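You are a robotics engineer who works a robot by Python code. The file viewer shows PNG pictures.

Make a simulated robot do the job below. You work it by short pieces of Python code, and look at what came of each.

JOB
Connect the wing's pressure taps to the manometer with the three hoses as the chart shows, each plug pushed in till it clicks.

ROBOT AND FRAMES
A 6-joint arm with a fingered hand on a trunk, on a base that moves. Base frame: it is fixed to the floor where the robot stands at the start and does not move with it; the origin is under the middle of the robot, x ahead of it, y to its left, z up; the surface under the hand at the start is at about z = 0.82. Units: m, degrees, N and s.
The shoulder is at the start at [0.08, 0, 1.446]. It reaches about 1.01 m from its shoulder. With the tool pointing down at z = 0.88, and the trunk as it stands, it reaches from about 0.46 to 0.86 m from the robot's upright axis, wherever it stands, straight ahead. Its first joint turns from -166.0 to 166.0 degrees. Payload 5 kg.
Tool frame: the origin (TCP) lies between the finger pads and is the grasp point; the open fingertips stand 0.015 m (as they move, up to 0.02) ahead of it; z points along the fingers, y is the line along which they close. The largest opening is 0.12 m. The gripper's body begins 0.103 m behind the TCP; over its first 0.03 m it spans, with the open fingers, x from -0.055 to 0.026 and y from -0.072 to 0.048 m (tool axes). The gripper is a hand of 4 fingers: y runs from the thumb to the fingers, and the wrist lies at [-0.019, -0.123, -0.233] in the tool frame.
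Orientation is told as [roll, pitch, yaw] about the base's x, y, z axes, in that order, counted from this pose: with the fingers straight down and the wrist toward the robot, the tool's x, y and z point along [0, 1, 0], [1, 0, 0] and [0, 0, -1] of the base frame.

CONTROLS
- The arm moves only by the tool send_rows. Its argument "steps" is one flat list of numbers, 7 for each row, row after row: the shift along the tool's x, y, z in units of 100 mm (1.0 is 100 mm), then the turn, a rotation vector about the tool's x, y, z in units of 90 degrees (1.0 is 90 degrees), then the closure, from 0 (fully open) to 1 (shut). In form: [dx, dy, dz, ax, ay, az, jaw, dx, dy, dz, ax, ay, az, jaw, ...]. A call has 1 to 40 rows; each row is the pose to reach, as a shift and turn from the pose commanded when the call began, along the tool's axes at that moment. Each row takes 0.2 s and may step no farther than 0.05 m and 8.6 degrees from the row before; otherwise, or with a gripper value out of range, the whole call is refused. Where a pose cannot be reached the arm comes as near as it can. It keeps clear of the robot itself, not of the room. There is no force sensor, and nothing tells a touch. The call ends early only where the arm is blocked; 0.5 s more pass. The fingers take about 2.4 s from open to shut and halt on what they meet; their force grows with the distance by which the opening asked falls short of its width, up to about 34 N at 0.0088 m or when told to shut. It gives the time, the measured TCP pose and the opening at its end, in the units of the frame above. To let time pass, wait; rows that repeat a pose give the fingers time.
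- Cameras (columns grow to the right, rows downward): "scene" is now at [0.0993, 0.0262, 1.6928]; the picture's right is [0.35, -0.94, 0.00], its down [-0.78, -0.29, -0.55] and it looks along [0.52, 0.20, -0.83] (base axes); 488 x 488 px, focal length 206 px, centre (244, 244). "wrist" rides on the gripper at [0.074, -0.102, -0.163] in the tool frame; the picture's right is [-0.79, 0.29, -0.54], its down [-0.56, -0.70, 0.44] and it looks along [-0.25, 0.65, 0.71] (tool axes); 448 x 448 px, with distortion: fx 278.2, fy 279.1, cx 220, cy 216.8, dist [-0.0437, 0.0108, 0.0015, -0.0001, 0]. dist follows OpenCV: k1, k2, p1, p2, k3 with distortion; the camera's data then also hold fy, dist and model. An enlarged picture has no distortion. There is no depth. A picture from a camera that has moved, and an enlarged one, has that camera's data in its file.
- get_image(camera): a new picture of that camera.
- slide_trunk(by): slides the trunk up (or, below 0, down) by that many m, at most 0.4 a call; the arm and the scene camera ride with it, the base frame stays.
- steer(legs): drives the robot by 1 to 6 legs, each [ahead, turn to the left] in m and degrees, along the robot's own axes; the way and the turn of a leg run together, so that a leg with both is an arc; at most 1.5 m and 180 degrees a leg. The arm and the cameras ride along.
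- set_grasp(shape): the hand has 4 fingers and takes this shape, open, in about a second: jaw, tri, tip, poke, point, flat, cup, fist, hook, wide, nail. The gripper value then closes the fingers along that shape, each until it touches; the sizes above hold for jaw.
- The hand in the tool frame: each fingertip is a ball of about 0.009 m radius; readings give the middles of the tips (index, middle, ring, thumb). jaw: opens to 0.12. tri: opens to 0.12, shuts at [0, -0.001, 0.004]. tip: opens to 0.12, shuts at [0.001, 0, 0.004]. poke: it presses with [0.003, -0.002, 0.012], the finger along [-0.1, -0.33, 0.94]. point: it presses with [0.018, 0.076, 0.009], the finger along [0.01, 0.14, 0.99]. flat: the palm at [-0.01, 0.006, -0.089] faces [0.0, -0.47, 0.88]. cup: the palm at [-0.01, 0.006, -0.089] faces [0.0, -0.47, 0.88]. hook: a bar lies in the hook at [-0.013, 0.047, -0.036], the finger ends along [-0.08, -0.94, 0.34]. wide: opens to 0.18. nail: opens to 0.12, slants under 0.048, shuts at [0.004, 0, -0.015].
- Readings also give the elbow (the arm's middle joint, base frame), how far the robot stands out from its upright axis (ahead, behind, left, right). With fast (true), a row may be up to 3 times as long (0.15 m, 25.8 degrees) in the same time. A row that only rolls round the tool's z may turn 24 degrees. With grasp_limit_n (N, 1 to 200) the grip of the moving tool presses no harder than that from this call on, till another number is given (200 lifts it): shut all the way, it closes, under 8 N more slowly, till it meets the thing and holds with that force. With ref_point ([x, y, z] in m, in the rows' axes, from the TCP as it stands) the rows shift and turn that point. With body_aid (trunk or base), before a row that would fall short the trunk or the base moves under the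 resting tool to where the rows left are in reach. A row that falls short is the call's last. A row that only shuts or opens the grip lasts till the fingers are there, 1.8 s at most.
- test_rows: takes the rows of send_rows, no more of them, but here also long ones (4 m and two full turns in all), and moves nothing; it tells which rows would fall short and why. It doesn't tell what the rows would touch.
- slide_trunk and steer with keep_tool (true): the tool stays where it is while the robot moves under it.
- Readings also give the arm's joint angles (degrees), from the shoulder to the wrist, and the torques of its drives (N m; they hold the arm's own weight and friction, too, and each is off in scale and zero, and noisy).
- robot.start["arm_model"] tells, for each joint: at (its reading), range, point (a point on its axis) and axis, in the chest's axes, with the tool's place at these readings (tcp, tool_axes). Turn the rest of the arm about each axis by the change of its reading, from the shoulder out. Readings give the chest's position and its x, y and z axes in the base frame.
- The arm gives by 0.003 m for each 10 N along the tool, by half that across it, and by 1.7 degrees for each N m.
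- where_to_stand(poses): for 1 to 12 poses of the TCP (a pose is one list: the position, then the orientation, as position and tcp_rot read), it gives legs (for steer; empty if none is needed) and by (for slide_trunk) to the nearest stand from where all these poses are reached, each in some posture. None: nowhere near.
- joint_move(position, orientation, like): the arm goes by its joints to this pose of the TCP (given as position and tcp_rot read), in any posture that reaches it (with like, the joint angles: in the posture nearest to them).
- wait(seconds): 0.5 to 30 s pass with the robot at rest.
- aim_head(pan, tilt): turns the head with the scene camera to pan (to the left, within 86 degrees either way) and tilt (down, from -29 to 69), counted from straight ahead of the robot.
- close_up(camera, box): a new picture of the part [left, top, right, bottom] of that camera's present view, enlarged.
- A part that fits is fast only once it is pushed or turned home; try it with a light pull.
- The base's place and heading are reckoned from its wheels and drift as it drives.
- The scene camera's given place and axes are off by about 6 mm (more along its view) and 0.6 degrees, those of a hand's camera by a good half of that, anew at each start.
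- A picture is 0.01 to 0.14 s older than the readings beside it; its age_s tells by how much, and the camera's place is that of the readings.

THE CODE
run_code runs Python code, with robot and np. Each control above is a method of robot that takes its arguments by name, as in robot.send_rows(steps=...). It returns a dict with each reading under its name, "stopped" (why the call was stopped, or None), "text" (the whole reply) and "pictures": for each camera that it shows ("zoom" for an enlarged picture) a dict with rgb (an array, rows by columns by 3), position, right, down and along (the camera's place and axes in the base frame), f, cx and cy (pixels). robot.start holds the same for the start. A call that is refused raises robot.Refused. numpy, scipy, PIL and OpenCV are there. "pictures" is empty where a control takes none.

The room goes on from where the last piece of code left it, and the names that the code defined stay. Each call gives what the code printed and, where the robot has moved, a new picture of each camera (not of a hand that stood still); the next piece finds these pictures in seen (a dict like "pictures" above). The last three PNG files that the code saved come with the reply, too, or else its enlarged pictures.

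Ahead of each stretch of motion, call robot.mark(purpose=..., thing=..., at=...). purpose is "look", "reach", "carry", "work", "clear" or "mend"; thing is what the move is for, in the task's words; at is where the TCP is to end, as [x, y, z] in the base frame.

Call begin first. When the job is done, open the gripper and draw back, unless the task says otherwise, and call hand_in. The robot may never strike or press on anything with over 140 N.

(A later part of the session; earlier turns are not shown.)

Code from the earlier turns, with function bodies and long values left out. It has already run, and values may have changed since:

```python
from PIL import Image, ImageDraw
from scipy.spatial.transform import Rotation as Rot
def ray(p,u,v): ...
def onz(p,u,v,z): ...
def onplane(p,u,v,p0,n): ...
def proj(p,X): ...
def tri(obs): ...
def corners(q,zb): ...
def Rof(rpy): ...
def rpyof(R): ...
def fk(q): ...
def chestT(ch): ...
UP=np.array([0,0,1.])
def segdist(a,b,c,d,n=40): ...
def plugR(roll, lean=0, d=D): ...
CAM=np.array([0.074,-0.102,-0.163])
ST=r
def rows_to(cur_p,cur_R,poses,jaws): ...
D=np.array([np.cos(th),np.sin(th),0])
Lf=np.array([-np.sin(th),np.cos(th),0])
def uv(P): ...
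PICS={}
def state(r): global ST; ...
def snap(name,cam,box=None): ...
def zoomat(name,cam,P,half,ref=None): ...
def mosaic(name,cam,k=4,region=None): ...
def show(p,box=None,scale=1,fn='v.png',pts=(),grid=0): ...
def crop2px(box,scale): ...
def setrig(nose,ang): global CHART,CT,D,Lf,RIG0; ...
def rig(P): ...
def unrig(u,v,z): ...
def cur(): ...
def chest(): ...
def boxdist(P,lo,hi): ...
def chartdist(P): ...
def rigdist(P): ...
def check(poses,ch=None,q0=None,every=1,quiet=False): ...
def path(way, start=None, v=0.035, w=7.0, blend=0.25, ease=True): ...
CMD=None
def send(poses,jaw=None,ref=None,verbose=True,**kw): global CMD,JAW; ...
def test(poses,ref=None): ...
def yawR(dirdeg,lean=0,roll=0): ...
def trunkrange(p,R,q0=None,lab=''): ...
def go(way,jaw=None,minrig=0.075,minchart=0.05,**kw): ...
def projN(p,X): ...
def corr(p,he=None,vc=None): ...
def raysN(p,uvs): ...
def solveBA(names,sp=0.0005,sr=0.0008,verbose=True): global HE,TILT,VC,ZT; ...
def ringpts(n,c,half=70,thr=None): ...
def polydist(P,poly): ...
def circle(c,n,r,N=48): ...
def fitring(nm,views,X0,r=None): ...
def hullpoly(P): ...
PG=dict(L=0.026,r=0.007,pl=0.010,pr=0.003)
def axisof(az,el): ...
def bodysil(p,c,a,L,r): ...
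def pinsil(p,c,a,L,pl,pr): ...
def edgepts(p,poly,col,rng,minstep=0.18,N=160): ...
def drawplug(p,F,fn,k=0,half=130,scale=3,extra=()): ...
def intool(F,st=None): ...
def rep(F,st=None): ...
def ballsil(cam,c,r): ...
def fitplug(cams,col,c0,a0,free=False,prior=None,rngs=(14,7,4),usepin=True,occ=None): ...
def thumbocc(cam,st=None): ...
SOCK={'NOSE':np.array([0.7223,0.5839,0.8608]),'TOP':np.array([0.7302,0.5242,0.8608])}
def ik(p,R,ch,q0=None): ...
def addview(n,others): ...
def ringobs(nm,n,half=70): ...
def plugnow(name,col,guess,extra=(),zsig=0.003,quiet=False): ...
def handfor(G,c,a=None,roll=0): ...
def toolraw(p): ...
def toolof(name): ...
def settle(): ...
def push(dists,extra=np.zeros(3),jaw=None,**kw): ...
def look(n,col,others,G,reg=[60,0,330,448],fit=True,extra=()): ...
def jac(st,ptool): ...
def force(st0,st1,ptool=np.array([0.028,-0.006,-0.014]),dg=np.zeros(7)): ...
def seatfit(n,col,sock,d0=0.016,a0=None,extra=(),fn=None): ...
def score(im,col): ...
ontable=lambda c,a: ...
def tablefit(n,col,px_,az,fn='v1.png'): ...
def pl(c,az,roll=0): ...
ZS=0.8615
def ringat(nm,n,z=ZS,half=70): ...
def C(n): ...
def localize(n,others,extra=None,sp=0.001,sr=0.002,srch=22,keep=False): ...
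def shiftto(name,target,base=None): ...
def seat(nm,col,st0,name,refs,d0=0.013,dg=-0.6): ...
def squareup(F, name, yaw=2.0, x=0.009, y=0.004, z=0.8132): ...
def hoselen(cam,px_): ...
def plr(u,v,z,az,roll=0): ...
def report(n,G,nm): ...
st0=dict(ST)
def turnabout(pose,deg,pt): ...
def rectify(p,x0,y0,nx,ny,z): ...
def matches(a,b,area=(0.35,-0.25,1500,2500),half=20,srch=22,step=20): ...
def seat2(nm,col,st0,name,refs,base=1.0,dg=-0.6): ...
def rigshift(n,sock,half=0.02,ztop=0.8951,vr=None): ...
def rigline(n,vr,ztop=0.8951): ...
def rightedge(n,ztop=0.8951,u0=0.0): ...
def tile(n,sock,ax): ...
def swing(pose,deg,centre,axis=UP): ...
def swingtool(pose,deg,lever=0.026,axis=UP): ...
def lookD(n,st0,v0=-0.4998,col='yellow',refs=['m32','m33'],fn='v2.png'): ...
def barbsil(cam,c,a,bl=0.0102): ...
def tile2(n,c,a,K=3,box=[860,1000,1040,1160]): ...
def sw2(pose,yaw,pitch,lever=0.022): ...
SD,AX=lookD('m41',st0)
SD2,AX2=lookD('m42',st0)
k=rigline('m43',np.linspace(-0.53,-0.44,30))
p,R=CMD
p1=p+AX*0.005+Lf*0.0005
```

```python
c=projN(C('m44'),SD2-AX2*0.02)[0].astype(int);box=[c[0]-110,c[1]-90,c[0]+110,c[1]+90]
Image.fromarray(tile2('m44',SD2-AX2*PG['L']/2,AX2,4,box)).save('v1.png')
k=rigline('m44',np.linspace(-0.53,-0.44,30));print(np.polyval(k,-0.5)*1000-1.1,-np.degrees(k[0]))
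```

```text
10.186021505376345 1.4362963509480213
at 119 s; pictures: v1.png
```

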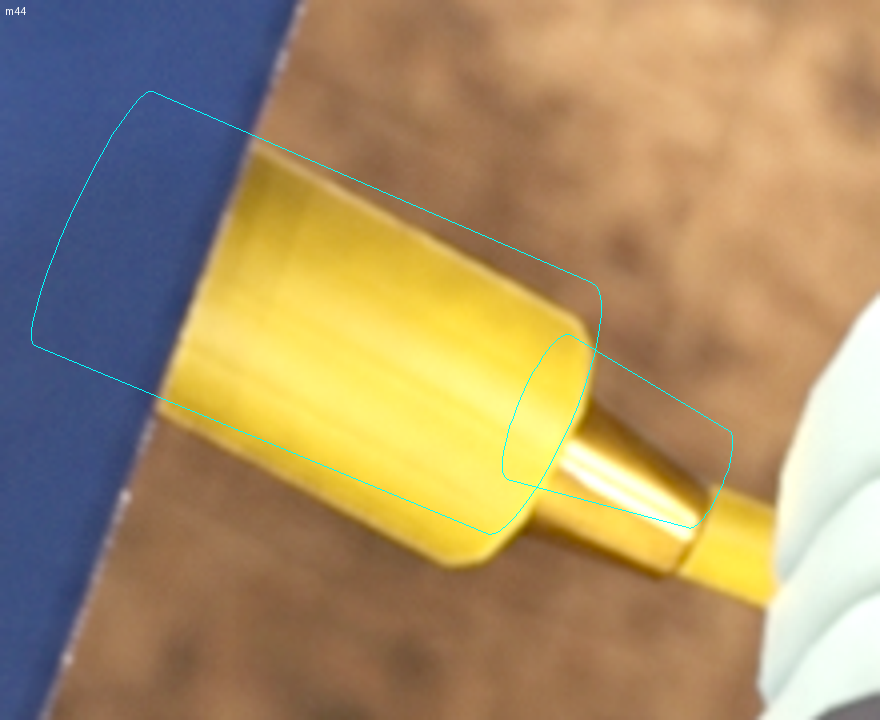

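```python
SC=unrig(0.0089,-0.4405,ZS)
Rc_=yawR(8.45+0)
trunkrange(SC-AX*0.04-UP*0.013,yawR(4),ST['joint angles'],lab='C pre')
trunkrange(SC-AX*0.022-UP*0.013,yawR(2,-4),ST['joint angles'],lab='C in')
trunkrange(unrig(-0.05,-0.25,0.90),yawR(5),ST['joint angles'],lab='mid')
way=[(unrig(-0.04,-0.44,0.915),yawR(4)),(unrig(-0.08,-0.22,0.915),yawR(6)),(unrig(-0.095,-0.085,0.915),yawR(7.2))]
ps=path(way,v=0.045);check(ps);print(test(ps))
```

```text
C pre 1.24(e97,w111,r0,c133) 1.26(e96,w109,r3,c133) 1.28(e94,w107,r12,c133) 1.30(e93,w105,r21,c133) 1.32(e91,w103,r31,c133) 1.34(e89,w100,r41,c134) 1.36(e86,w98,r52,c134) 1.38(e84,w95,r64,c134) 1.40(e81,w93,r75,c134) 1.42(e78,w90,r87,c134) 1.44(e75,w87,r100,c134) 1.46(e72,w85,r112,c134) 1.48(e68,w82,r124,c134) 1.50(e64,w79,r134,c134) 1.52(e59,w76,r142,c134) 1.54(e54,w73,r150,c134) 1.56(e48,w69,r158,c134) J6 -89.0
C in 1.24(e105,w110,r4,c172) 1.26(e104,w108,r11,c172) 1.28(e102,w106,r18,c172) 1.30(e101,w103,r27,c172) 1.32(e99,w101,r37,c172) 1.34(e97,w98,r47,c172) 1.36(e95,w96,r57,c172) 1.38(e92,w93,r66,c172) 1.40(e90,w90,r76,c172) 1.42(e87,w88,r86,c172) 1.44(e84,w85,r96,c172) 1.46(e81,w82,r107,c172) 1.48(e77,w80,r117,c172) 1.50(e74,w77,r126,c172) 1.52(e69,w74,r133,c172) 1.54(e65,w71,r138,c172) 1.56(e60,w68,r143,c172) J6 -86.0
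mid 1.36(e87,w114,r83,c139) 1.38(e85,w112,r97,c139) 1.40(e83,w110,r112,c139) 1.42(e80,w108,r126,c139) 1.44(e78,w105,r140,c139) 1.46(e75,w103,r154,c139) 1.48(e72,w100,r168,c139) 1.50(e68,w97,r182,c139) 1.52(e65,w95,r196,c139) 1.54(e60,w92,r202,c139) 1.56(e56,w89,r207,c139) J6 -101.0
{'err': np.float64(0.0), 'arm_rig': np.float64(0.111), 'arm_chart': np.float64(0.109), 'cam_chart': np.float64(0.174), 'cam_rig': np.float64(0.131), 'hand_chart': np.float64(0.03)} q end [  -3.   43.    0.   54.   36. -109. -106.] elbow 54.0 85.0 J5 110.0 J6 106.0
every row is in reach
at 119 s; pictures: scene, wrist
```

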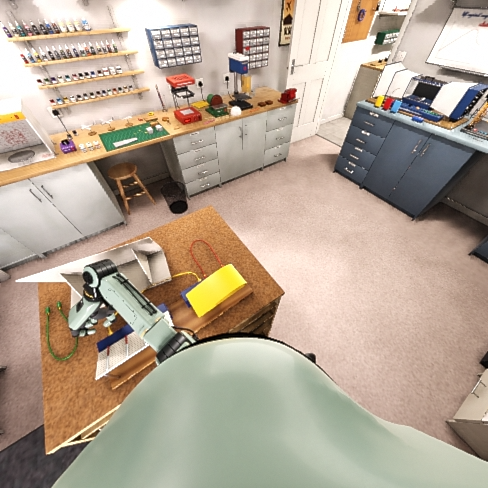

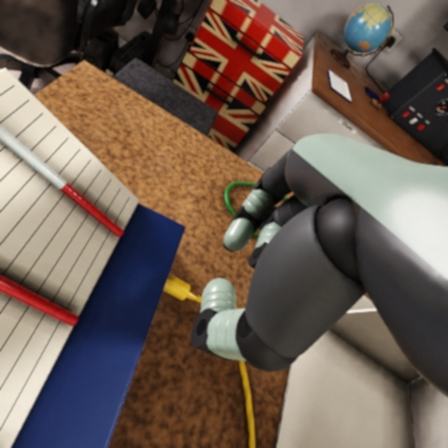

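```python
way=[(unrig(-0.03,-0.42,0.915),yawR(4)),(unrig(-0.05,-0.19,0.915),yawR(6)),(unrig(-0.085,-0.08,0.905),yawR(7.2))]
robot.mark(purpose='reach',thing='second red plug',at=[float(x) for x in way[-1][0]])
go(way,v=0.045)
settle();mosaic('m45','wrist',4,[0,60,340,448]);localize('m45',['m4','m5','m6','m7','m21','m24','m25'])
show(PICS['m45'],[0,240,1360,1792],0.7,'v1.png',grid=100)
```

```text
{'err': np.float64(0.0), 'arm_rig': np.float64(0.11), 'arm_chart': np.float64(0.128), 'cam_chart': np.float64(0.204), 'cam_rig': np.float64(0.13), 'hand_chart': np.float64(0.065)} q end [  -2.   41.    0.   55.   35. -109. -107.] elbow 55.0 88.0 J5 113.0 J6 107.0
t 122.2 stopped None pos [0.6486 0.495  0.9052] rot [0.4, -0.2, -82.7] err mm [-1.   1.   0.2] deg [-0.15 -0.42  0.1 ] gap 0.027 chest z 1.4221
  q [-2.0, 41.6, 0.0, 53.9, 35.4, -109.3, -106.7] tau [-0.72, 27.97, 0.3, 6.81, 1.58, -0.48, 0.06] tips [0.0042, 0.0235, -0.0153] [0.003, -0.0233, -0.0152] {"joints allow a turn about the tool's z of": [210.0, -40.0]}
m45 400 corr mm [ 1.17  0.69 -0.17] deg [-0.032 -0.036  0.022] rms 0.46
at 122 s; pictures: scene, wrist, v1.png
```

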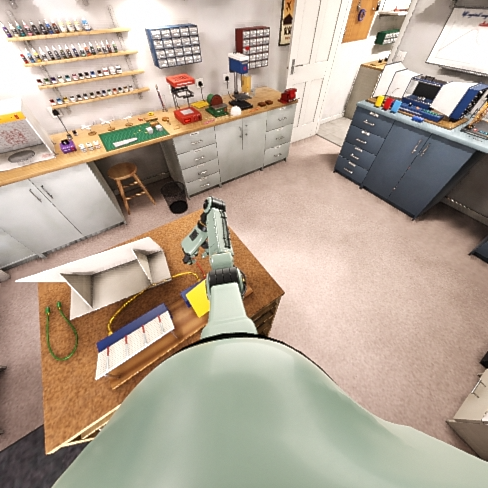

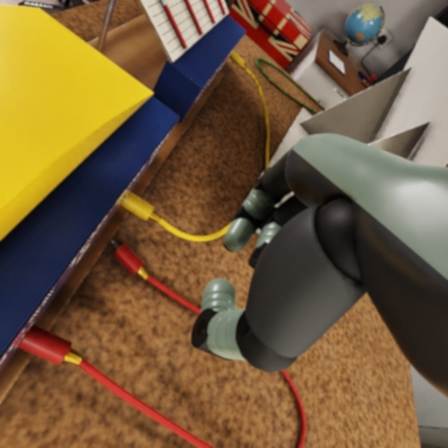

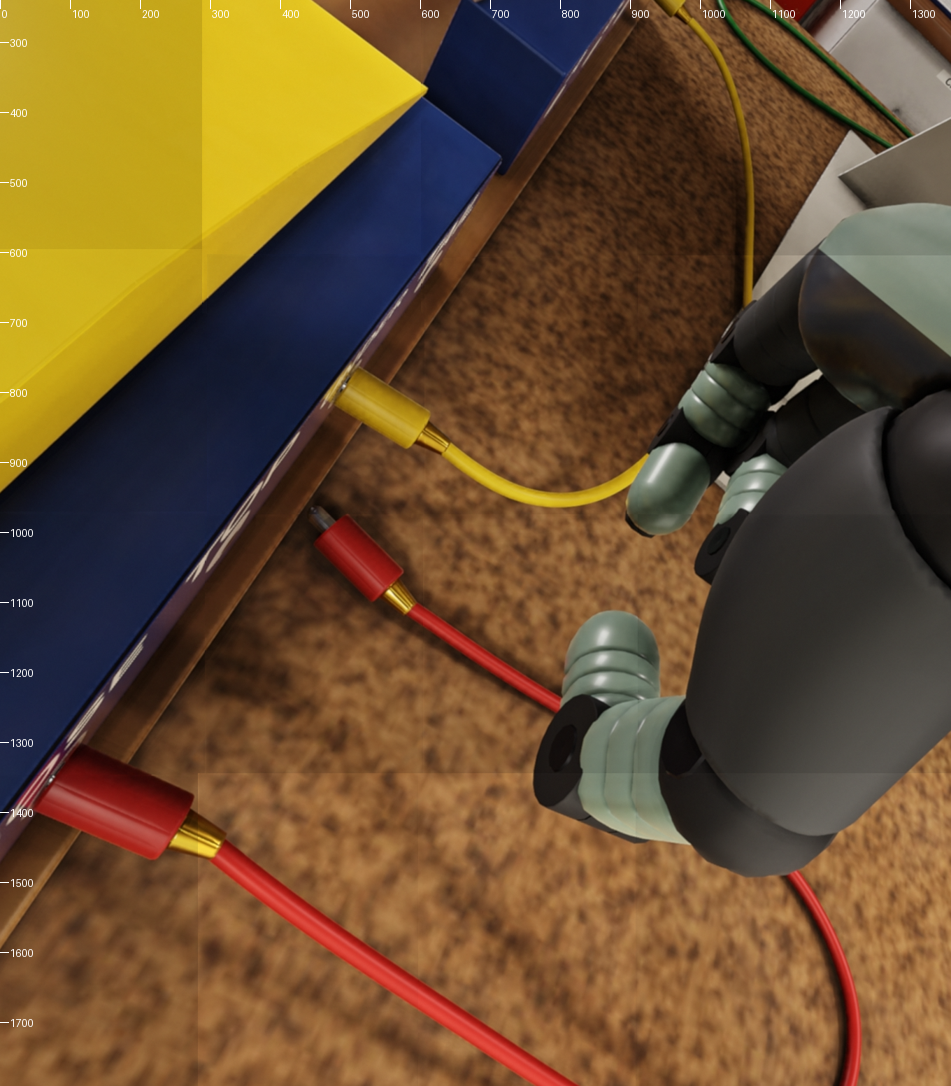

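```python
PG['r']=0.0068
F=tablefit('m45','red',(510,1037),0,fn='v1.png');FR2=F
print('R2 rig',(rig(F['c'])*1000).round(1),'az rel',np.degrees(np.arctan2(F['a']@Lf,F['a']@D)).round(1))
cam=C('m45')
print('red hose',[(rig(onz(cam,x,y,0.8245))*1000).round(0)[:2].tolist() for x,y in [(595,1110),(660,1160),(730,1205),(795,1248),(1135,1490),(1195,1590),(1220,1720)]])
for z in (0.86,0.845): print('yellow',z,[(rig(onz(cam,x,y,z))*1000).round(0)[:2].tolist() for x,y in [(640,880),(720,935),(800,953),(870,935),(920,895)]])
print('red1',[(rig(onz(cam,x,y,z))*1000).round(0)[:2].tolist() for x,y,z in [(320,1455,0.861),(500,1585,0.858),(800,1780,0.85)]])
print('board edge',[(rig(onz(cam,x,y,0.821))*1000).round(0)[:2].tolist() for x,y in [(440,965),(300,1165),(700,590)]])
# finger geometry in picture: index joints
for nm in ['NOSE','UNDER']:
    print(nm,(rig(SOCK[nm])*1000).round(1))
```

```text
world [0.7037 0.4907 0.8278] az -7.9 | tool mm [54.7 10.8 76.9] yaw/pitch [15.3 -0.4] [(140, 12)] 0.23 [25.71  6.73  9.29  2.73] tool z 0.9045
R2 rig [-31.8 -90.1 827.8] az rel -15.1
red hose [[-56.0, -87.0], [-75.0, -84.0], [-96.0, -83.0], [-115.0, -82.0], [-228.0, -71.0], [-251.0, -57.0], [-263.0, -33.0]]
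yellow 0.86 [[-35.0, -122.0], [-57.0, -122.0], [-76.0, -130.0], [-90.0, -146.0], [-99.0, -167.0]]
yellow 0.845 [[-36.0, -133.0], [-60.0, -132.0], [-80.0, -141.0], [-96.0, -159.0], [-105.0, -181.0]]
red1 [[-38.0, -1.0], [-73.0, 5.0], [-140.0, 12.0]]
board edge [[-9.0, -99.0], [-10.0, -47.0], [-7.0, -257.0]]
NOSE [  0.    0.  861.5]
UNDER [  -0.  -119.9  861.5]
at 122 s; pictures: v1.png
```

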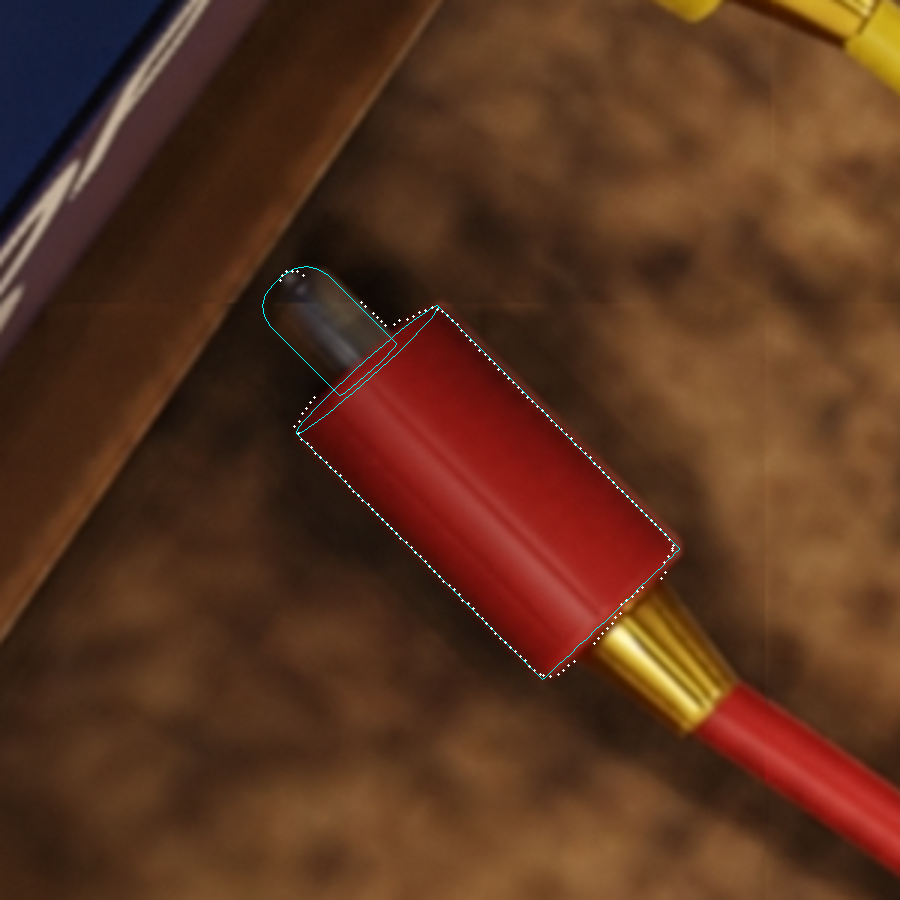

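```python
cam=C('m45');p,R=toolof('m45')
def onx(x,y,xt):
    d=R.T@raysN(cam,np.array([[x,y]]))[0];o=R.T@(cam['position']-p);return ((o+d*(xt-o[0])/d[0])*1000).round(1)
tips=np.array(cam['st']['fingertips']);print(projN(cam,np.array([p+R@tips[0],p+R@tips[3]]))[0])
show(cam,[700,500,1360,1550],1.0,'v1.png',grid=50,pts=projN(cam,np.array([p+R@tips[0],p+R@tips[3]]))[0])
for nm,x,y,xt in [('idx tip',945,950,0.0042),('idx DIP',990,870,0.0045),('idx DIP side',945,855,0.014),('idx mid',1030,810,0.005),('idx PIP',1080,745,0.005),('idx PIP side',1035,735,0.015),('th tip',875,1180,0.003),('th IP side',805,1312,0.015),('th IP side',805,1312,0.012),('th MCP side',970,1325,0.015)]:
    print(nm,onx(x,y,xt))
```

```text
[[ 937.8703  955.7944]
 [ 868.1909 1184.998 ]]
idx tip [  4.2  23.8 -17.4]
idx DIP [  4.5  39.1 -25.8]
idx DIP side [ 14.   35.6 -25.6]
idx mid [  5.   48.6 -35.2]
idx PIP [  5.   58.1 -46.8]
idx PIP side [ 15.   50.7 -48. ]
th tip [  3.  -22.9 -17. ]
th IP side [ 15.  -52.9 -34.9]
th IP side [ 12.  -50.4 -28.2]
th MCP side [ 15.  -60.4 -72.4]
at 122 s; pictures: v1.png
```

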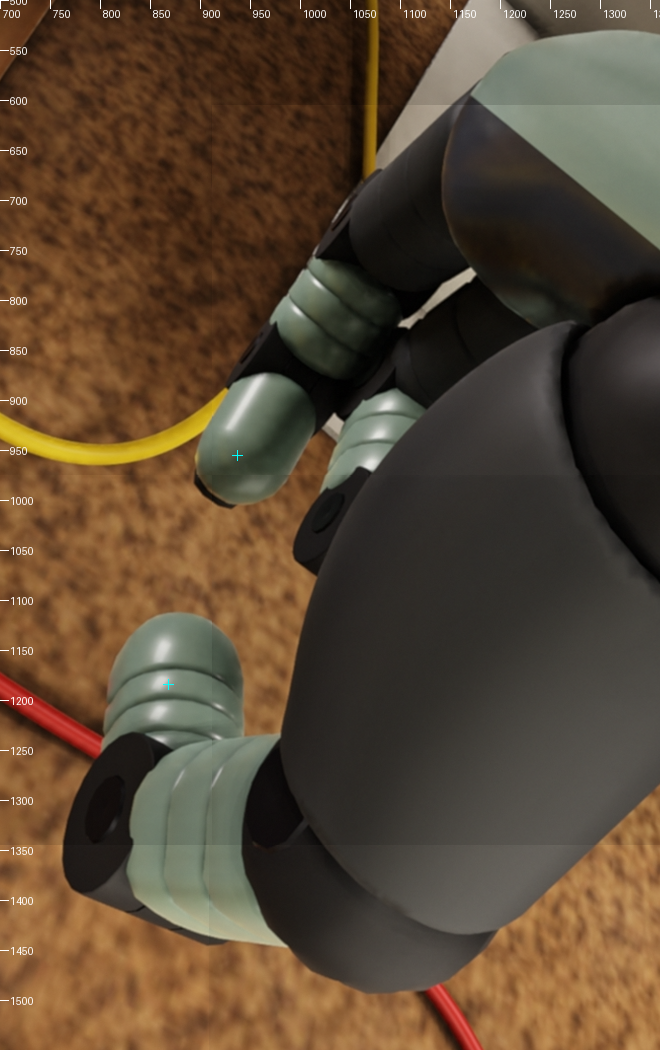

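```python
for (u,v,y) in [(-0.094,-0.082,-22),(-0.149,-0.064,-20),(-0.095,-0.07,-12)]:
    trunkrange(unrig(u,v,0.8145),yawR(7.2+y),ST['joint angles'],lab=str((u,v,y)))
trunkrange(unrig(-0.094,-0.082,0.90),yawR(7.2-22),ST['joint angles'],lab='hover')
trunkrange(unrig(-0.09,-0.12,0.88),yawR(7.2-8),ST['joint angles'],lab='lift')
trunkrange(unrig(-0.06,-0.25,0.88),yawR(7.2-5),ST['joint angles'],lab='mid')
```

```text
(-0.094, -0.082, -22) 1.24(e77,w111,r6,c272) 1.26(e75,w109,r17,c272) 1.28(e73,w107,r29,c272) 1.30(e71,w105,r41,c272) 1.32(e68,w102,r54,c272) 1.34(e66,w100,r68,c272) 1.36(e62,w97,r82,c272) 1.38(e59,w95,r97,c272) 1.40(e55,w92,r112,c272) 1.42(e50,w89,r119,c272) 1.44(e45,w85,r124,c271) 1.46(e39,w81,r130,c271) 1.48(e30,w77,r136,c270) J6 -116.0
(-0.149, -0.064, -20) 1.24(e58,w105,r26,c267) 1.26(e55,w103,r42,c266) 1.28(e53,w100,r59,c266) 1.30(e49,w98,r77,c265) 1.32(e46,w95,r97,c265) 1.34(e41,w92,r115,c264) 1.36(e36,w88,r126,c263) 1.38(e29,w84,r140,c263) J6 -116.0
(-0.095, -0.07, -12) 1.26(e67,w113,r22,c277) 1.28(e65,w110,r36,c277) 1.30(e63,w108,r51,c277) 1.32(e60,w106,r66,c276) 1.34(e57,w103,r83,c276) 1.36(e53,w100,r100,c276) 1.38(e49,w97,r114,c275) 1.40(e44,w94,r122,c275) 1.42(e38,w90,r131,c274) 1.44(e30,w85,r139,c274) J6 -123.0
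hover 1.30(e79,w114,r60,c271) 1.32(e77,w112,r74,c271) 1.34(e76,w110,r89,c272) 1.36(e74,w108,r102,c272) 1.38(e72,w105,r117,c272) 1.40(e69,w103,r132,c272) 1.42(e66,w101,r147,c273) 1.44(e63,w98,r163,c273) 1.46(e60,w95,r178,c273) 1.48(e56,w93,r193,c274) 1.50(e52,w90,r202,c274) 1.52(e47,w86,r207,c274) 1.54(e41,w83,r212,c274) 1.56(e33,w78,r215,c274) J6 -104.0
lift 1.34(e71,w113,r84,c229) 1.36(e69,w110,r100,c230) 1.38(e66,w108,r115,c230) 1.40(e63,w106,r130,c230) 1.42(e60,w103,r147,c230) 1.44(e57,w100,r164,c230) 1.46(e52,w97,r179,c230) 1.48(e48,w94,r186,c230) 1.50(e42,w90,r194,c230) 1.52(e35,w86,r201,c230) 1.54(e24,w80,r207,c230) J6 -119.0
mid 1.34(e86,w113,r65,c131) 1.36(e84,w110,r80,c131) 1.38(e82,w108,r94,c131) 1.40(e80,w106,r107,c131) 1.42(e77,w103,r121,c131) 1.44(e74,w101,r135,c131) 1.46(e71,w98,r149,c131) 1.48(e67,w95,r164,c131) 1.50(e64,w93,r177,c131) 1.52(e59,w90,r183,c131) 1.54(e54,w86,r188,c131) 1.56(e49,w83,r193,c131) J6 -101.0
at 122 s; pictures: none, as the robot has not moved
```

```python
Rp=yawR(7.2-22);Pp=unrig(-0.094,-0.0825,0.8145)
robot.mark(purpose='reach',thing='red hose behind its second plug',at=[float(x) for x in Pp])
go([(Pp+UP*0.080,Rp)],jaw=0.84)
r=robot.slide_trunk(by=-0.057);state(r);print(r['position'],r['chest position'],r['stopped']);CMD=(CMD[0]-UP*0.057,CMD[1])
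settle();mosaic('m46','wrist',4,[0,60,340,448]);localize('m46',['m4','m5','m6','m7','m21','m24','m25','m45'])
p,R=toolof('m46');print(rig(p)*1000)
tips=np.array(ST['fingertips']);cam=C('m46')
pts=[p+R@t-UP*(p[2]-0.8132) for t in (tips[0],tips[3])]
show(cam,[200,400,1360,1600],0.8,'v1.png',grid=100,pts=projN(cam,np.array(pts))[0])
```

```text
{'err': np.float64(0.0), 'arm_rig': np.float64(0.148), 'arm_chart': np.float64(0.264), 'cam_chart': np.float64(0.266), 'cam_rig': np.float64(0.123), 'hand_chart': np.float64(0.099)} q end [  -1.   34.    0.   66.   38. -100.  -87.] elbow 55.0 66.0 J5 108.0 J6 104.0
t 123.6 stopped None pos [0.6403 0.4906 0.8939] rot [-0.1, 0.2, -104.7] err mm [-0.7  0.2 -0.6] deg [0.22 0.05 0.1 ] gap 0.0191 chest z 1.4221
  q [-0.9, 34.2, 0.0, 65.7, 37.4, -99.9, -87.0] tau [-1.06, 26.5, 1.19, 7.28, 1.9, -0.03, 0.02] tips [0.0035, 0.0184, -0.0139] [0.0032, -0.0194, -0.0159] {"joints allow a turn about the tool's z of": [200.0, -50.0]}
[0.641, 0.4899, 0.8385] [1.2987, 0.3949, 1.3658] None
m46 400 corr mm [ 0.54  0.11 -1.46] deg [-0.077  0.058 -0.003] rms 0.54
[-94.7774 -82.2145 837.0907]
at 125 s; pictures: scene, wrist, v1.png
```

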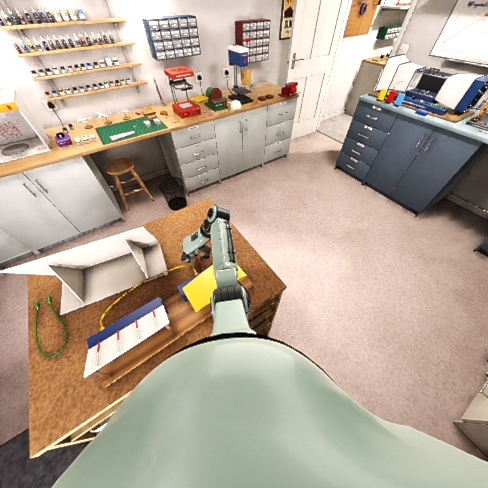

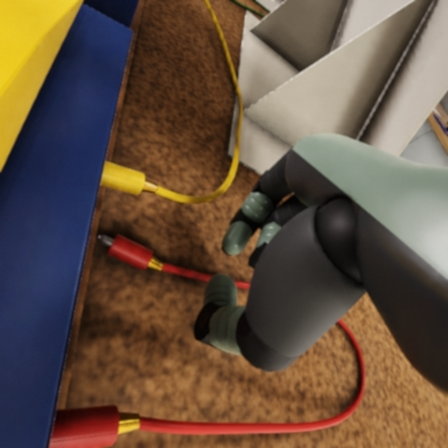

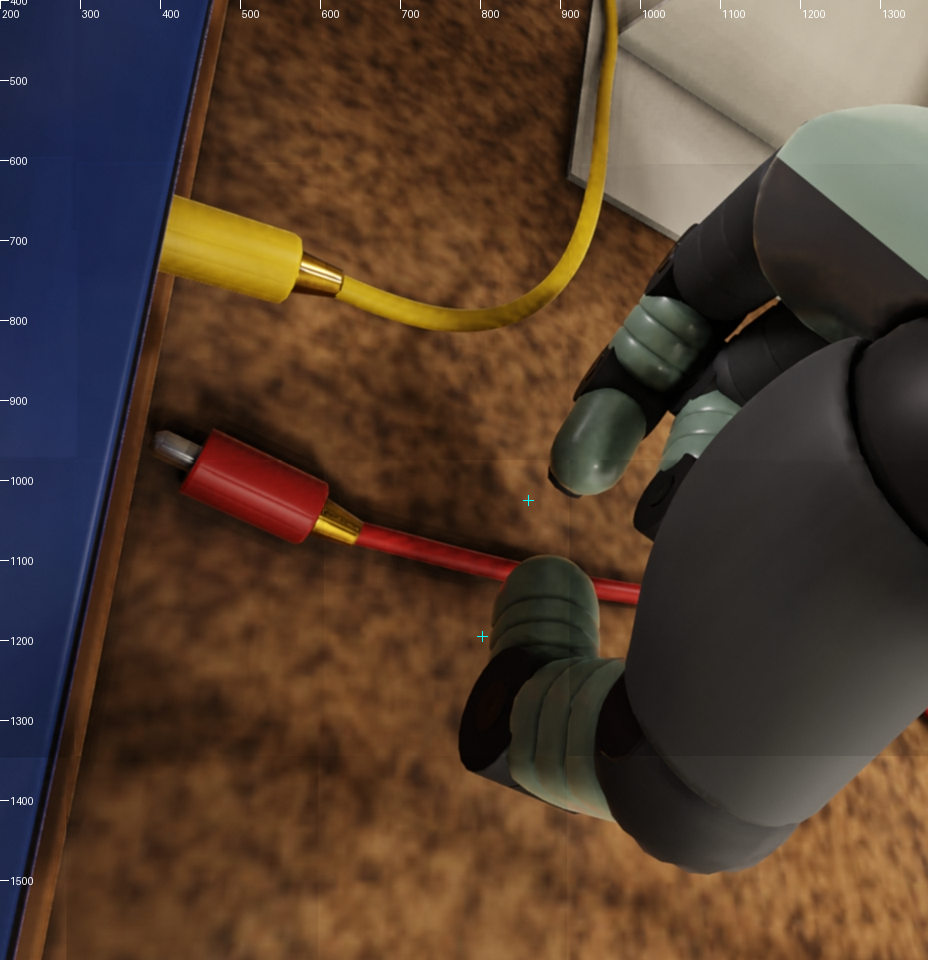

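```python
pv,Rv=toolof('m46')
tgt=shiftto('m46',(np.array([pv[0],pv[1],0.8132]),Rv))
p0,R0=CMD
send([(p0+(tgt[0]-p0)*s,tgt[1]) for s in (0.4,0.8,1.0)],ref=CMD)
send([CMD],[1.0],ref=CMD,grasp_limit_n=5)
settle();mosaic('m47','wrist',4,[60,150,300,360]);localize('m47',['m45','m46'])
print(rig(toolof('m47')[0])*1000)
show(PICS['m47'],[300,700,1200,1400],1.1,'v1.png')
```

```text
t 125.9 stopped None pos [0.6417 0.4913 0.8141] rot [-0.2, 0.1, -104.7] err mm [0.7 0.9 0.5] deg [  -0.05    0.25 -104.7 ] gap 0.0201 chest z 1.3658
  q [-0.8, 34.0, 0.0, 62.1, 37.1, -96.9, -89.4] tau [-1.22, 24.12, 0.63, 7.04, 1.34, -0.4, -0.09] tips [0.0042, 0.0191, -0.0154] [0.0032, -0.0194, -0.0159] {"joints allow a turn about the tool's z of": [220.0, -40.0]}
t 126.6 stopped None pos [0.642  0.4909 0.8138] rot [-0.1, 0.1, -104.7] err mm [1.  0.5 0.2] deg [   0.02    0.16 -104.7 ] gap 0.0091 chest z 1.3657
  q [-0.8, 33.9, 0.0, 62.1, 37.2, -96.9, -89.4] tau [0.02, 24.57, 0.65, 6.88, 0.99, -0.33, -0.12] tips [0.0048, 0.0122, -0.015] [0.0031, -0.015, -0.0165] {"joints allow a turn about the tool's z of": [220.0, -40.0]}
m47 95 corr mm [-0.09  0.63 -1.04] deg [ 0.099 -0.    -0.074] rms 0.69
[-94.1527 -82.2015 813.0661]
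at 127 s; pictures: scene, wrist, v1.png
```

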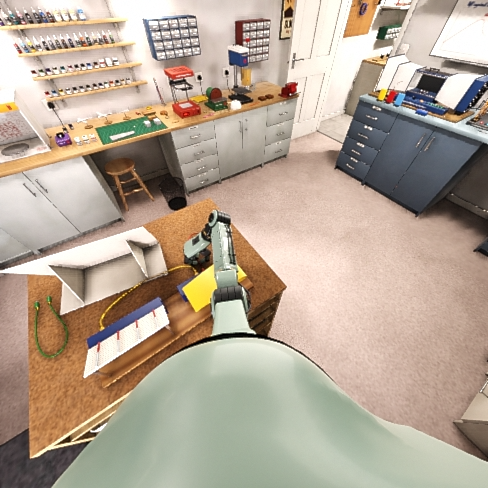

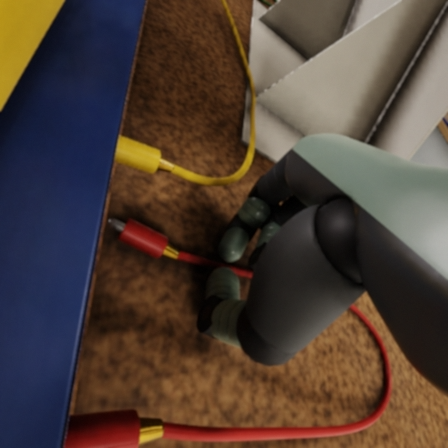

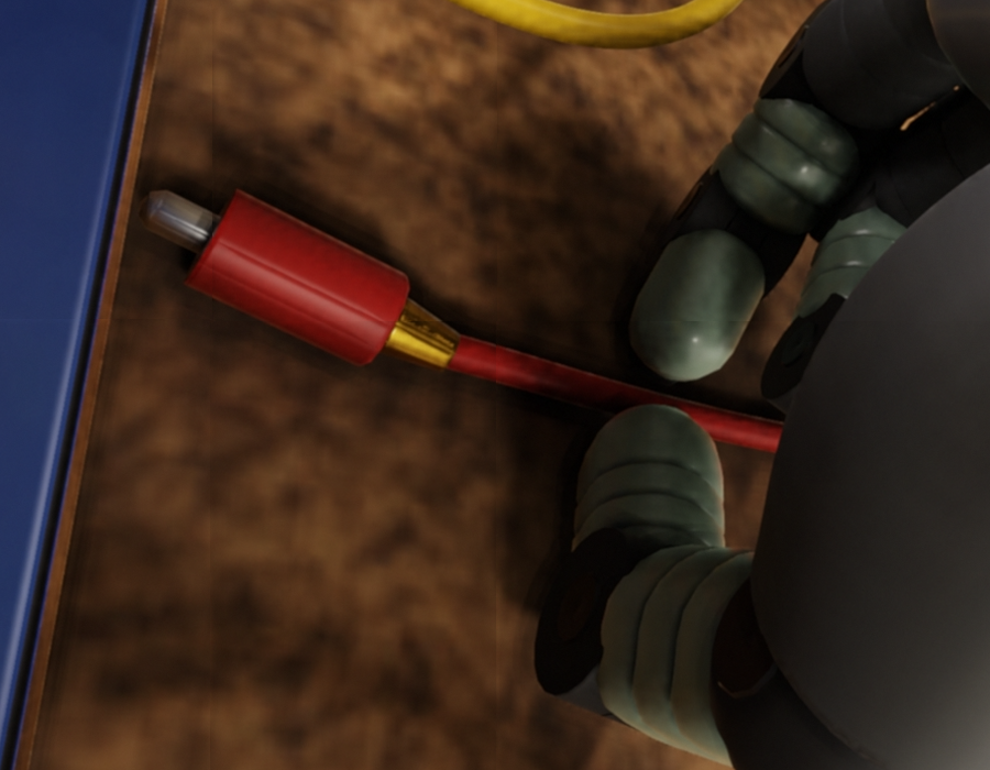

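```python
R0=np.array([[0,1,0],[1,0,0],[0,0,-1.]]).T
print(np.degrees(Rot.from_matrix(cur()[1]@CMD[1].T).as_rotvec()))
import types,builtins
used=set()
def names(co):
    s=set(co.co_names)
    for c_ in co.co_consts:
        if isinstance(c_,types.CodeType): s|=names(c_)
    return s
for n_,f_ in list(globals().items()):
    if isinstance(f_,types.FunctionType) and f_.__globals__ is globals(): used|={x for x in names(f_.__code__) if x in globals() and not callable(globals()[x]) and not isinstance(globals()[x],types.ModuleType)}
print(sorted(used))
r_=robot.get_image(camera='wrist');print(r_['text'][:600])
localize('m47',['m45','m46']);print(rig(toolof('m47')[0])*1000)
```

```text
[0.1222 0.0712 0.1001]
['AX', 'CAM', 'CHART', 'CMD', 'CT', 'D', 'G', 'HE', 'HS', 'IDX', 'INFO', 'J0', 'JA', 'JAW', 'JP', 'JR', 'Lf', 'MP', 'MR', 'MT', 'PG', 'PICS', 'PTS', 'R', 'R0', 'RES', 'RIG0', 'RP', 'SOCK', 'ST', 'T', 'TC0', 'TILT', 'TR0', 'UP', 'VC', 'ZP', 'ZS', 'ZT', 'cam', 'p', 'pin', 'robot', 'roll', 'x']
taken
m47 95 corr mm [-0.09  0.63 -1.04] deg [ 0.099 -0.    -0.074] rms 0.69
[-94.1527 -82.2015 813.0661]
at 127 s; pictures: none, as the robot has not moved
```

```python
pc,Rcm=CMD
robot.mark(purpose='work',thing='red hose: draw its plug out from under the UNDER plug',at=[float(x) for x in unrig(-0.149,-0.066,0.816)])
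send([(pc+UP*0.0007,Rcm),(pc+UP*0.0007,Rcm)],[1.0,1.0],ref=CMD,grasp_limit_n=10)
settle();mosaic('m48','wrist',4,[100,190,300,340])
show(PICS['m48'],[400,800,1200,1340],1.2,'v1.png')
```

```text
t 127.5 stopped None pos [0.6422 0.4908 0.8145] rot [-0.2, 0.1, -104.7] err mm [1.2 0.4 0.2] deg [0.15 0.17 0.1 ] gap 0.0 chest z 1.3657
  q [-0.8, 33.9, 0.0, 62.2, 37.1, -97.0, -89.3] tau [-0.71, 24.03, 0.67, 6.57, 0.88, -0.1, -0.25] tips [0.0062, 0.0066, -0.0142] [0.0034, -0.0109, -0.0163] {"joints allow a turn about the tool's z of": [220.0, -40.0]}
at 128 s; pictures: scene, wrist, v1.png
```

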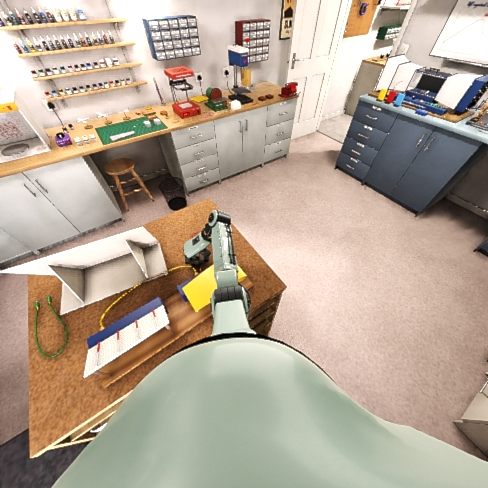

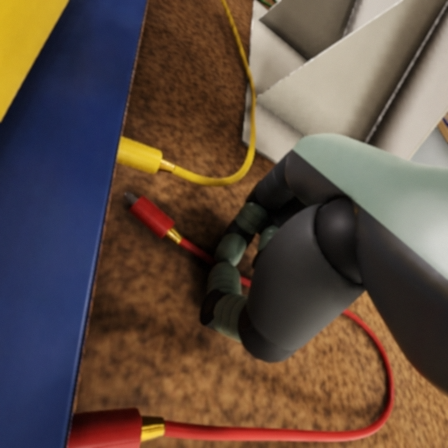

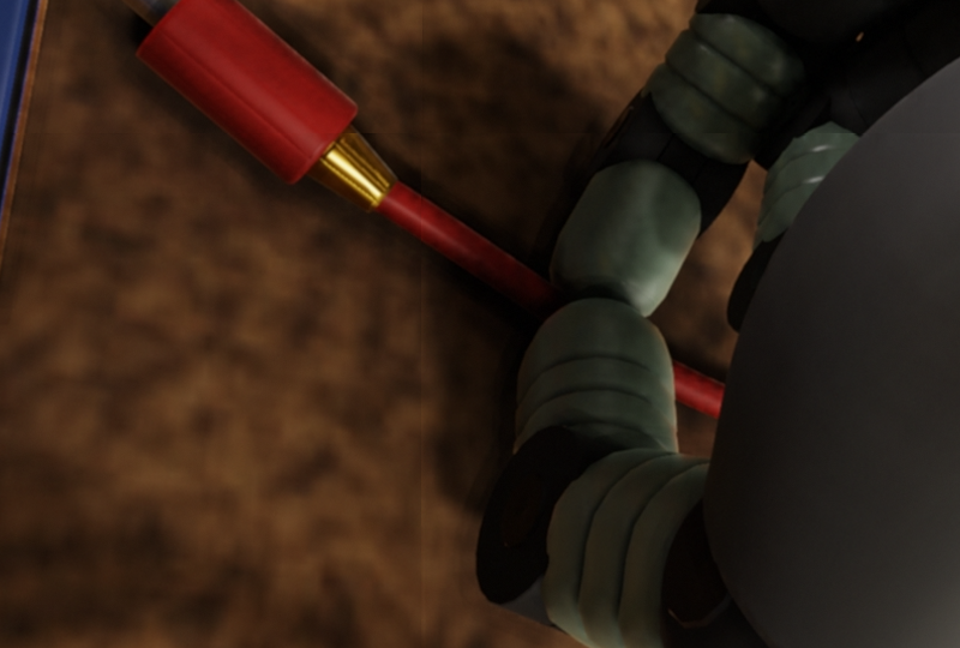

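```python
pc,Rcm=CMD
Pe=unrig(-0.143,-0.063,pc[2]+0.001)
go([(unrig(-0.118,-0.075,pc[2]+0.001),yawR(7.2-17)),(Pe,yawR(7.2-10))],start=CMD,ref=CMD,v=0.012,w=3)
settle();mosaic('m49','wrist',4,[0,60,340,448]);localize('m49',['m4','m5','m6','m7','m21','m24','m25','m45','m46'])
show(PICS['m49'],[0,400,1360,1792],0.7,'v1.png',grid=100)
```

```text
{'err': np.float64(0.0), 'arm_rig': np.float64(0.09), 'arm_chart': np.float64(0.259), 'cam_chart': np.float64(0.277), 'cam_rig': np.float64(0.044), 'hand_chart': np.float64(0.106)} q end [  -2.   56.    0.   19.   36.  -87. -111.] elbow 19.0 60.0 J5 97.0 J6 111.0
t 129.8 stopped None pos [0.5891 0.5024 0.8154] rot [-0.3, 0.1, -92.8] err mm [-0.8 -1.2  0.1] deg [0.11 0.29 0.  ] gap 0.0 chest z 1.3657
  q [-1.9, 55.6, 0.0, 20.5, 35.6, -87.2, -110.0] tau [-0.78, 31.58, 0.45, 6.61, 1.65, -0.36, -0.02] tips [0.0062, 0.0066, -0.0142] [0.0034, -0.0109, -0.0163] {"joints allow a turn about the tool's z of": [200.0, 0.0]}
m49 400 corr mm [ 0.38  0.34 -1.81] deg [ 0.065 -0.084  0.018] rms 0.6
at 130 s; pictures: scene, wrist, v1.png
```

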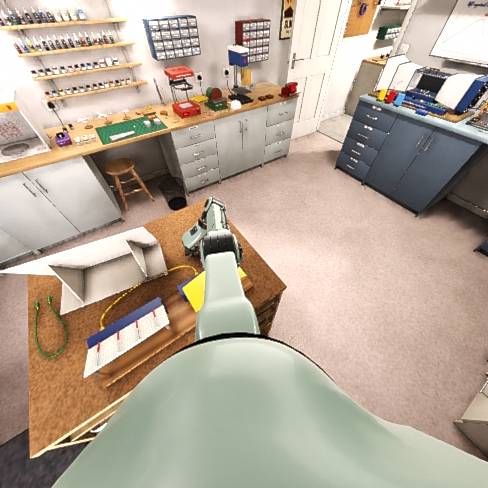

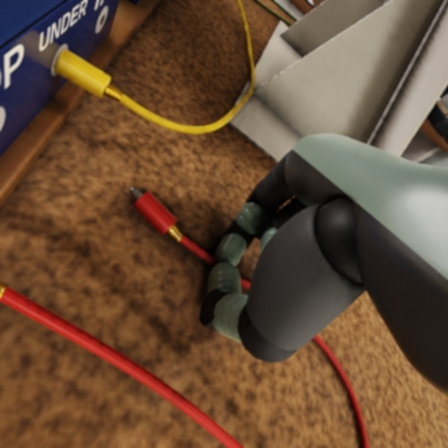

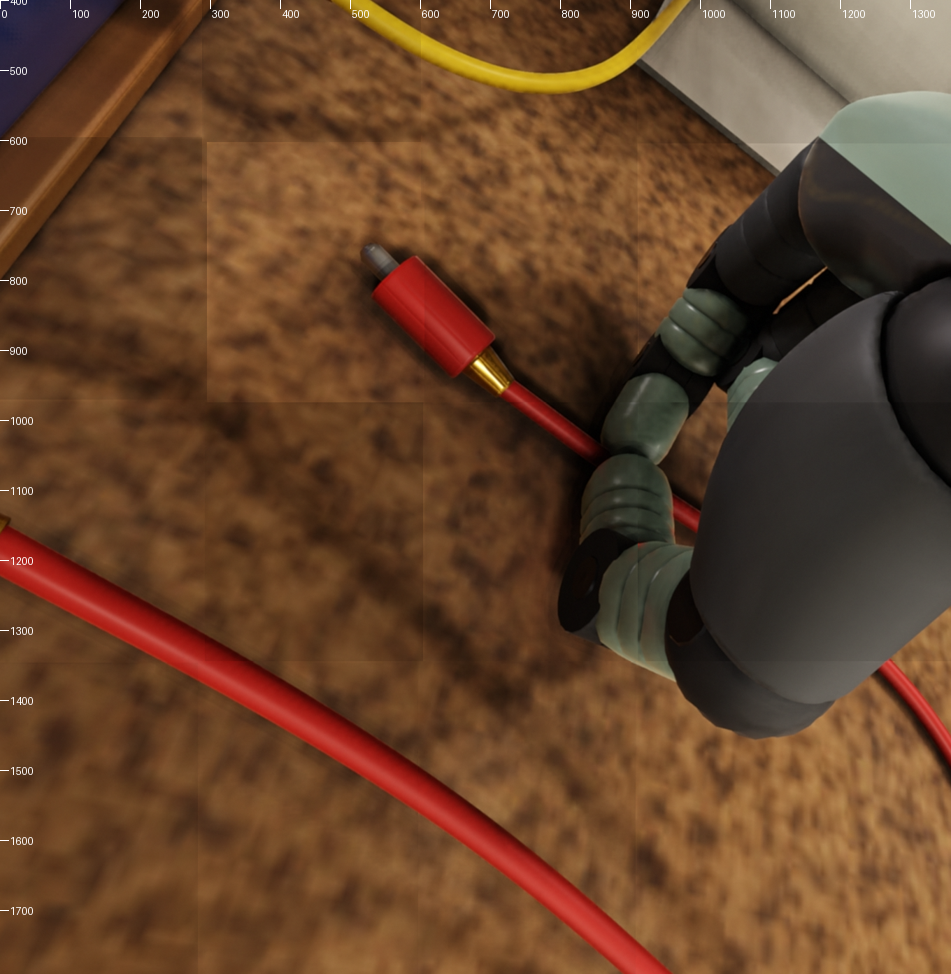

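```python
F=tablefit('m49','red',(620,850),-20,fn=None)
print('R2 rig',(rig(F['c'])*1000).round(1),'az rel',np.degrees(np.arctan2(F['a']@Lf,F['a']@D)).round(1))
pc,Rcm=CMD
robot.mark(purpose='reach',thing='second red plug',at=[float(x) for x in F['c']-F['a']*0.009-UP*0.013])
P1=unrig(-0.136,-0.064,pc[2]+0.003);P2=unrig(-0.122,-0.067,pc[2]+0.004)
send([(pc,Rcm),(P1,yawR(7.2-13)),(P2,yawR(7.2-18))],[0.86,0.81,0.785],ref=CMD)
settle();mosaic('m50','wrist',4,[0,60,340,448]);localize('m50',['m4','m5','m6','m7','m21','m45','m46','m49'])
c0=projN(C('m50'),F['c'])[0]
F=tablefit('m50','red',tuple(c0),-20,fn='v1.png')
print('R2 rig',(rig(F['c'])*1000).round(1),'az rel',np.degrees(np.arctan2(F['a']@Lf,F['a']@D)).round(1))
```

```text
world [0.6513 0.4954 0.8278] az -17.3 | tool mm [ 62.5   4.7 -14.1] yaw/pitch [14.4 -0.7] [(113, 25)] 0.33 [25.71  6.74  9.32  2.82] tool z 0.8141
R2 rig [-83.1 -78.9 827.8] az rel -24.5
t 131.6 stopped None pos [0.6111 0.5023 0.8187] rot [-0.5, 0.2, -100.9] err mm [-0.1  0.  -0.6] deg [ 0.29  0.45 -0.1 ] gap 0.0248 chest z 1.3658
  q [-0.9, 41.8, 0.0, 48.9, 36.6, -94.5, -95.9] tau [-0.36, 29.04, 0.55, 7.22, 1.83, -0.23, -0.02] tips [0.0036, 0.0222, -0.0142] [0.0032, -0.0231, -0.0158] {"joints allow a turn about the tool's z of": [210.0, -20.0]}
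m50 400 corr mm [ 1.02  0.09 -1.03] deg [-0.019 -0.002 -0.093] rms 0.75
world [0.6498 0.4927 0.8278] az -17.9 | tool mm [40.3  2.4 -9.8] yaw/pitch [ 6.9 -1.2] [(65, 0)] 0.18 [25.7   6.69  9.3   2.7 ] tool z 0.8184
R2 rig [-85.  -81.4 827.8] az rel -25.1
at 132 s; pictures: scene, wrist, v1.png
```

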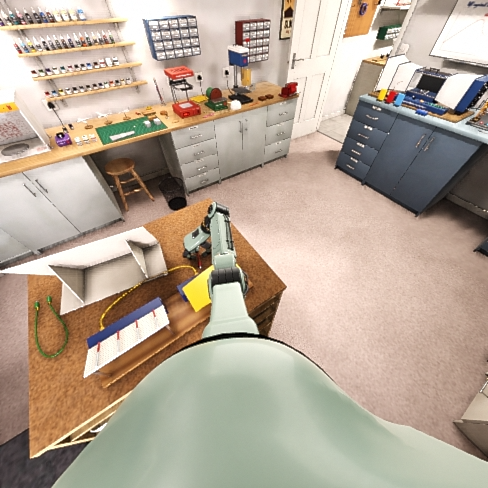

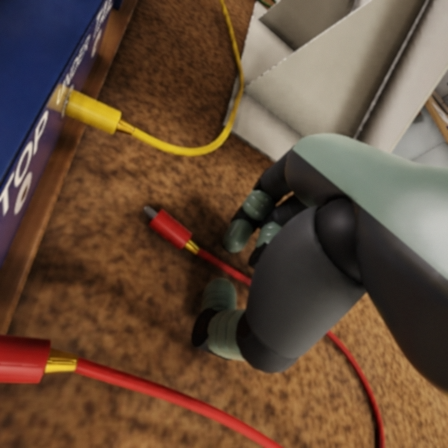

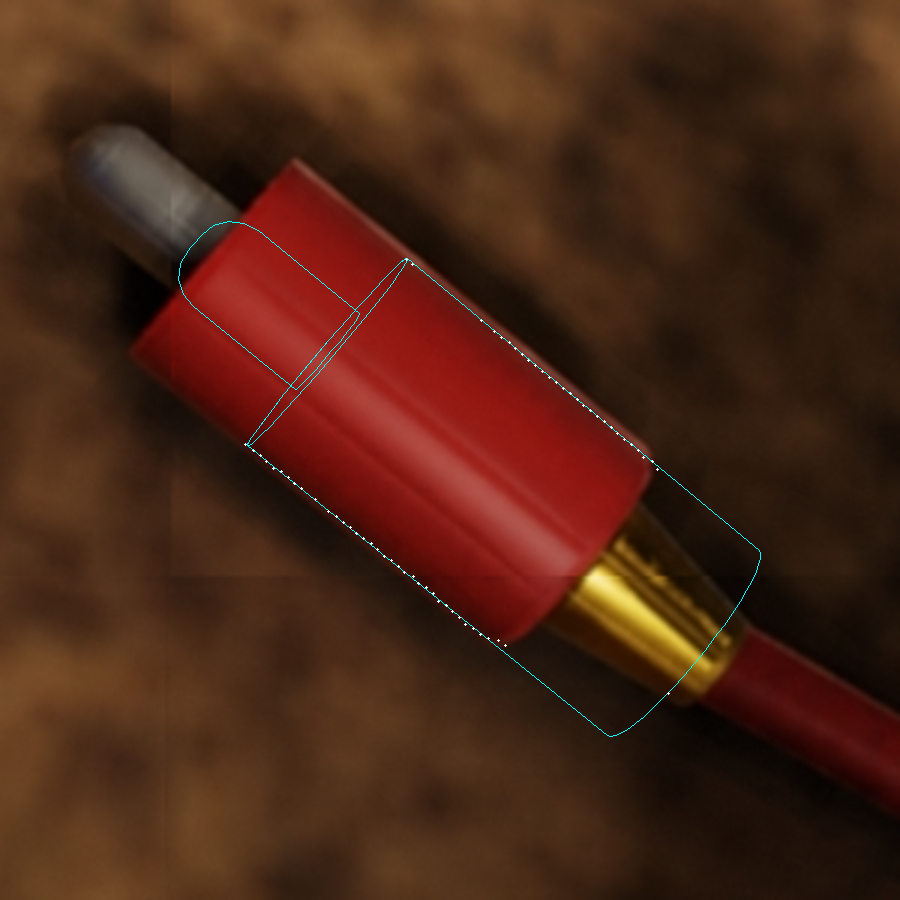

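```python
c0=projN(C('m50'),F['c']+F['a']*0.0075)[0]
F=tablefit('m50','red',tuple(c0),-18,fn='v1.png')
print('R2 rig',(rig(F['c'])*1000).round(1),'az rel',np.degrees(np.arctan2(F['a']@Lf,F['a']@D)).round(1))
tg=squareup(F,'m50',yaw=-1.0,x=0.009,y=0.002)
print(rig(tg[0])*1000)
for nm,t in [('DIP',(0.005,0.039,-0.026)),('mid',(0.005,0.053,-0.0425)),('PIP',(0.005,0.057,-0.048)),('thIP',(0.003,-0.051,-0.03)),('thMCP',(0.003,-0.06,-0.07)),('cam',CAM)]:
    print(nm,(rig(tg[0]+tg[1]@np.array(t))*1000).round(0))
# yellow hose by two views
def hosepts(n,col,box):
    im=C(n)['rgb'].astype('f4')[box[1]:box[3],box[0]:box[2]];s=im.sum(-1)+15
    m=((im[...,1]/ (im[...,0]+5)>0.7)&(im[...,2]/(im[...,0]+5)<0.3)&(im[...,0]>70))
    yy,xx=np.nonzero(m);return np.c_[xx+box[0],yy+box[1]]
from scipy.spatial import cKDTree
Y50=hosepts('m50','y',[520,420,1000,660]);Y45=hosepts('m45','y',[640,860,930,980]);t45=cKDTree(Y45)
for x_ in range(560,940,50):
    ys=Y50[np.abs(Y50[:,0]-x_)<2][:,1]
    if len(ys)==0: continue
    y_=np.median(ys[ys>ys.max()-40]);zs=np.linspace(0.835,0.875,41)
    dd=[t45.query(projN(C('m45'),onz(C('m50'),x_,y_,z))[0],k=60)[0].mean() for z in zs];z=zs[np.argmin(dd)]
    print(x_,y_,(rig(onz(C('m50'),x_,y_,z))*1000).round(0),round(min(dd),1))
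```

```text
world [0.6571 0.4902 0.8278] az -18.0 | tool mm [48.   3.3 -9.9] yaw/pitch [ 7.  -1.2] [(114, 24)] 0.28 [25.7   6.7   9.31  2.82] tool z 0.8184
R2 rig [-78.  -84.7 827.8] az rel -25.2
[-84.5948 -79.4228 814.131 ]
DIP [ -97. -116.  840.]
mid [-104. -129.  857.]
PIP [-105. -132.  862.]
thIP [-60. -35. 844.]
thMCP [-56. -26. 884.]
cam [ 25. -19. 977.]
560 538.0 [ -39. -123.  858.] 2.9
610 564.0 [ -46. -120.  861.] 2.9
660 585.0 [ -55. -123.  858.] 2.9
710 601.0 [ -64. -125.  858.] 2.9
760 606.0 [ -72. -126.  860.] 2.9
810 602.0 [ -82. -136.  857.] 2.9
860 579.0 [ -84. -131.  870.] 2.9
910 523.0 [ -94. -151.  870.] 2.9
at 132 s; pictures: v1.png
```

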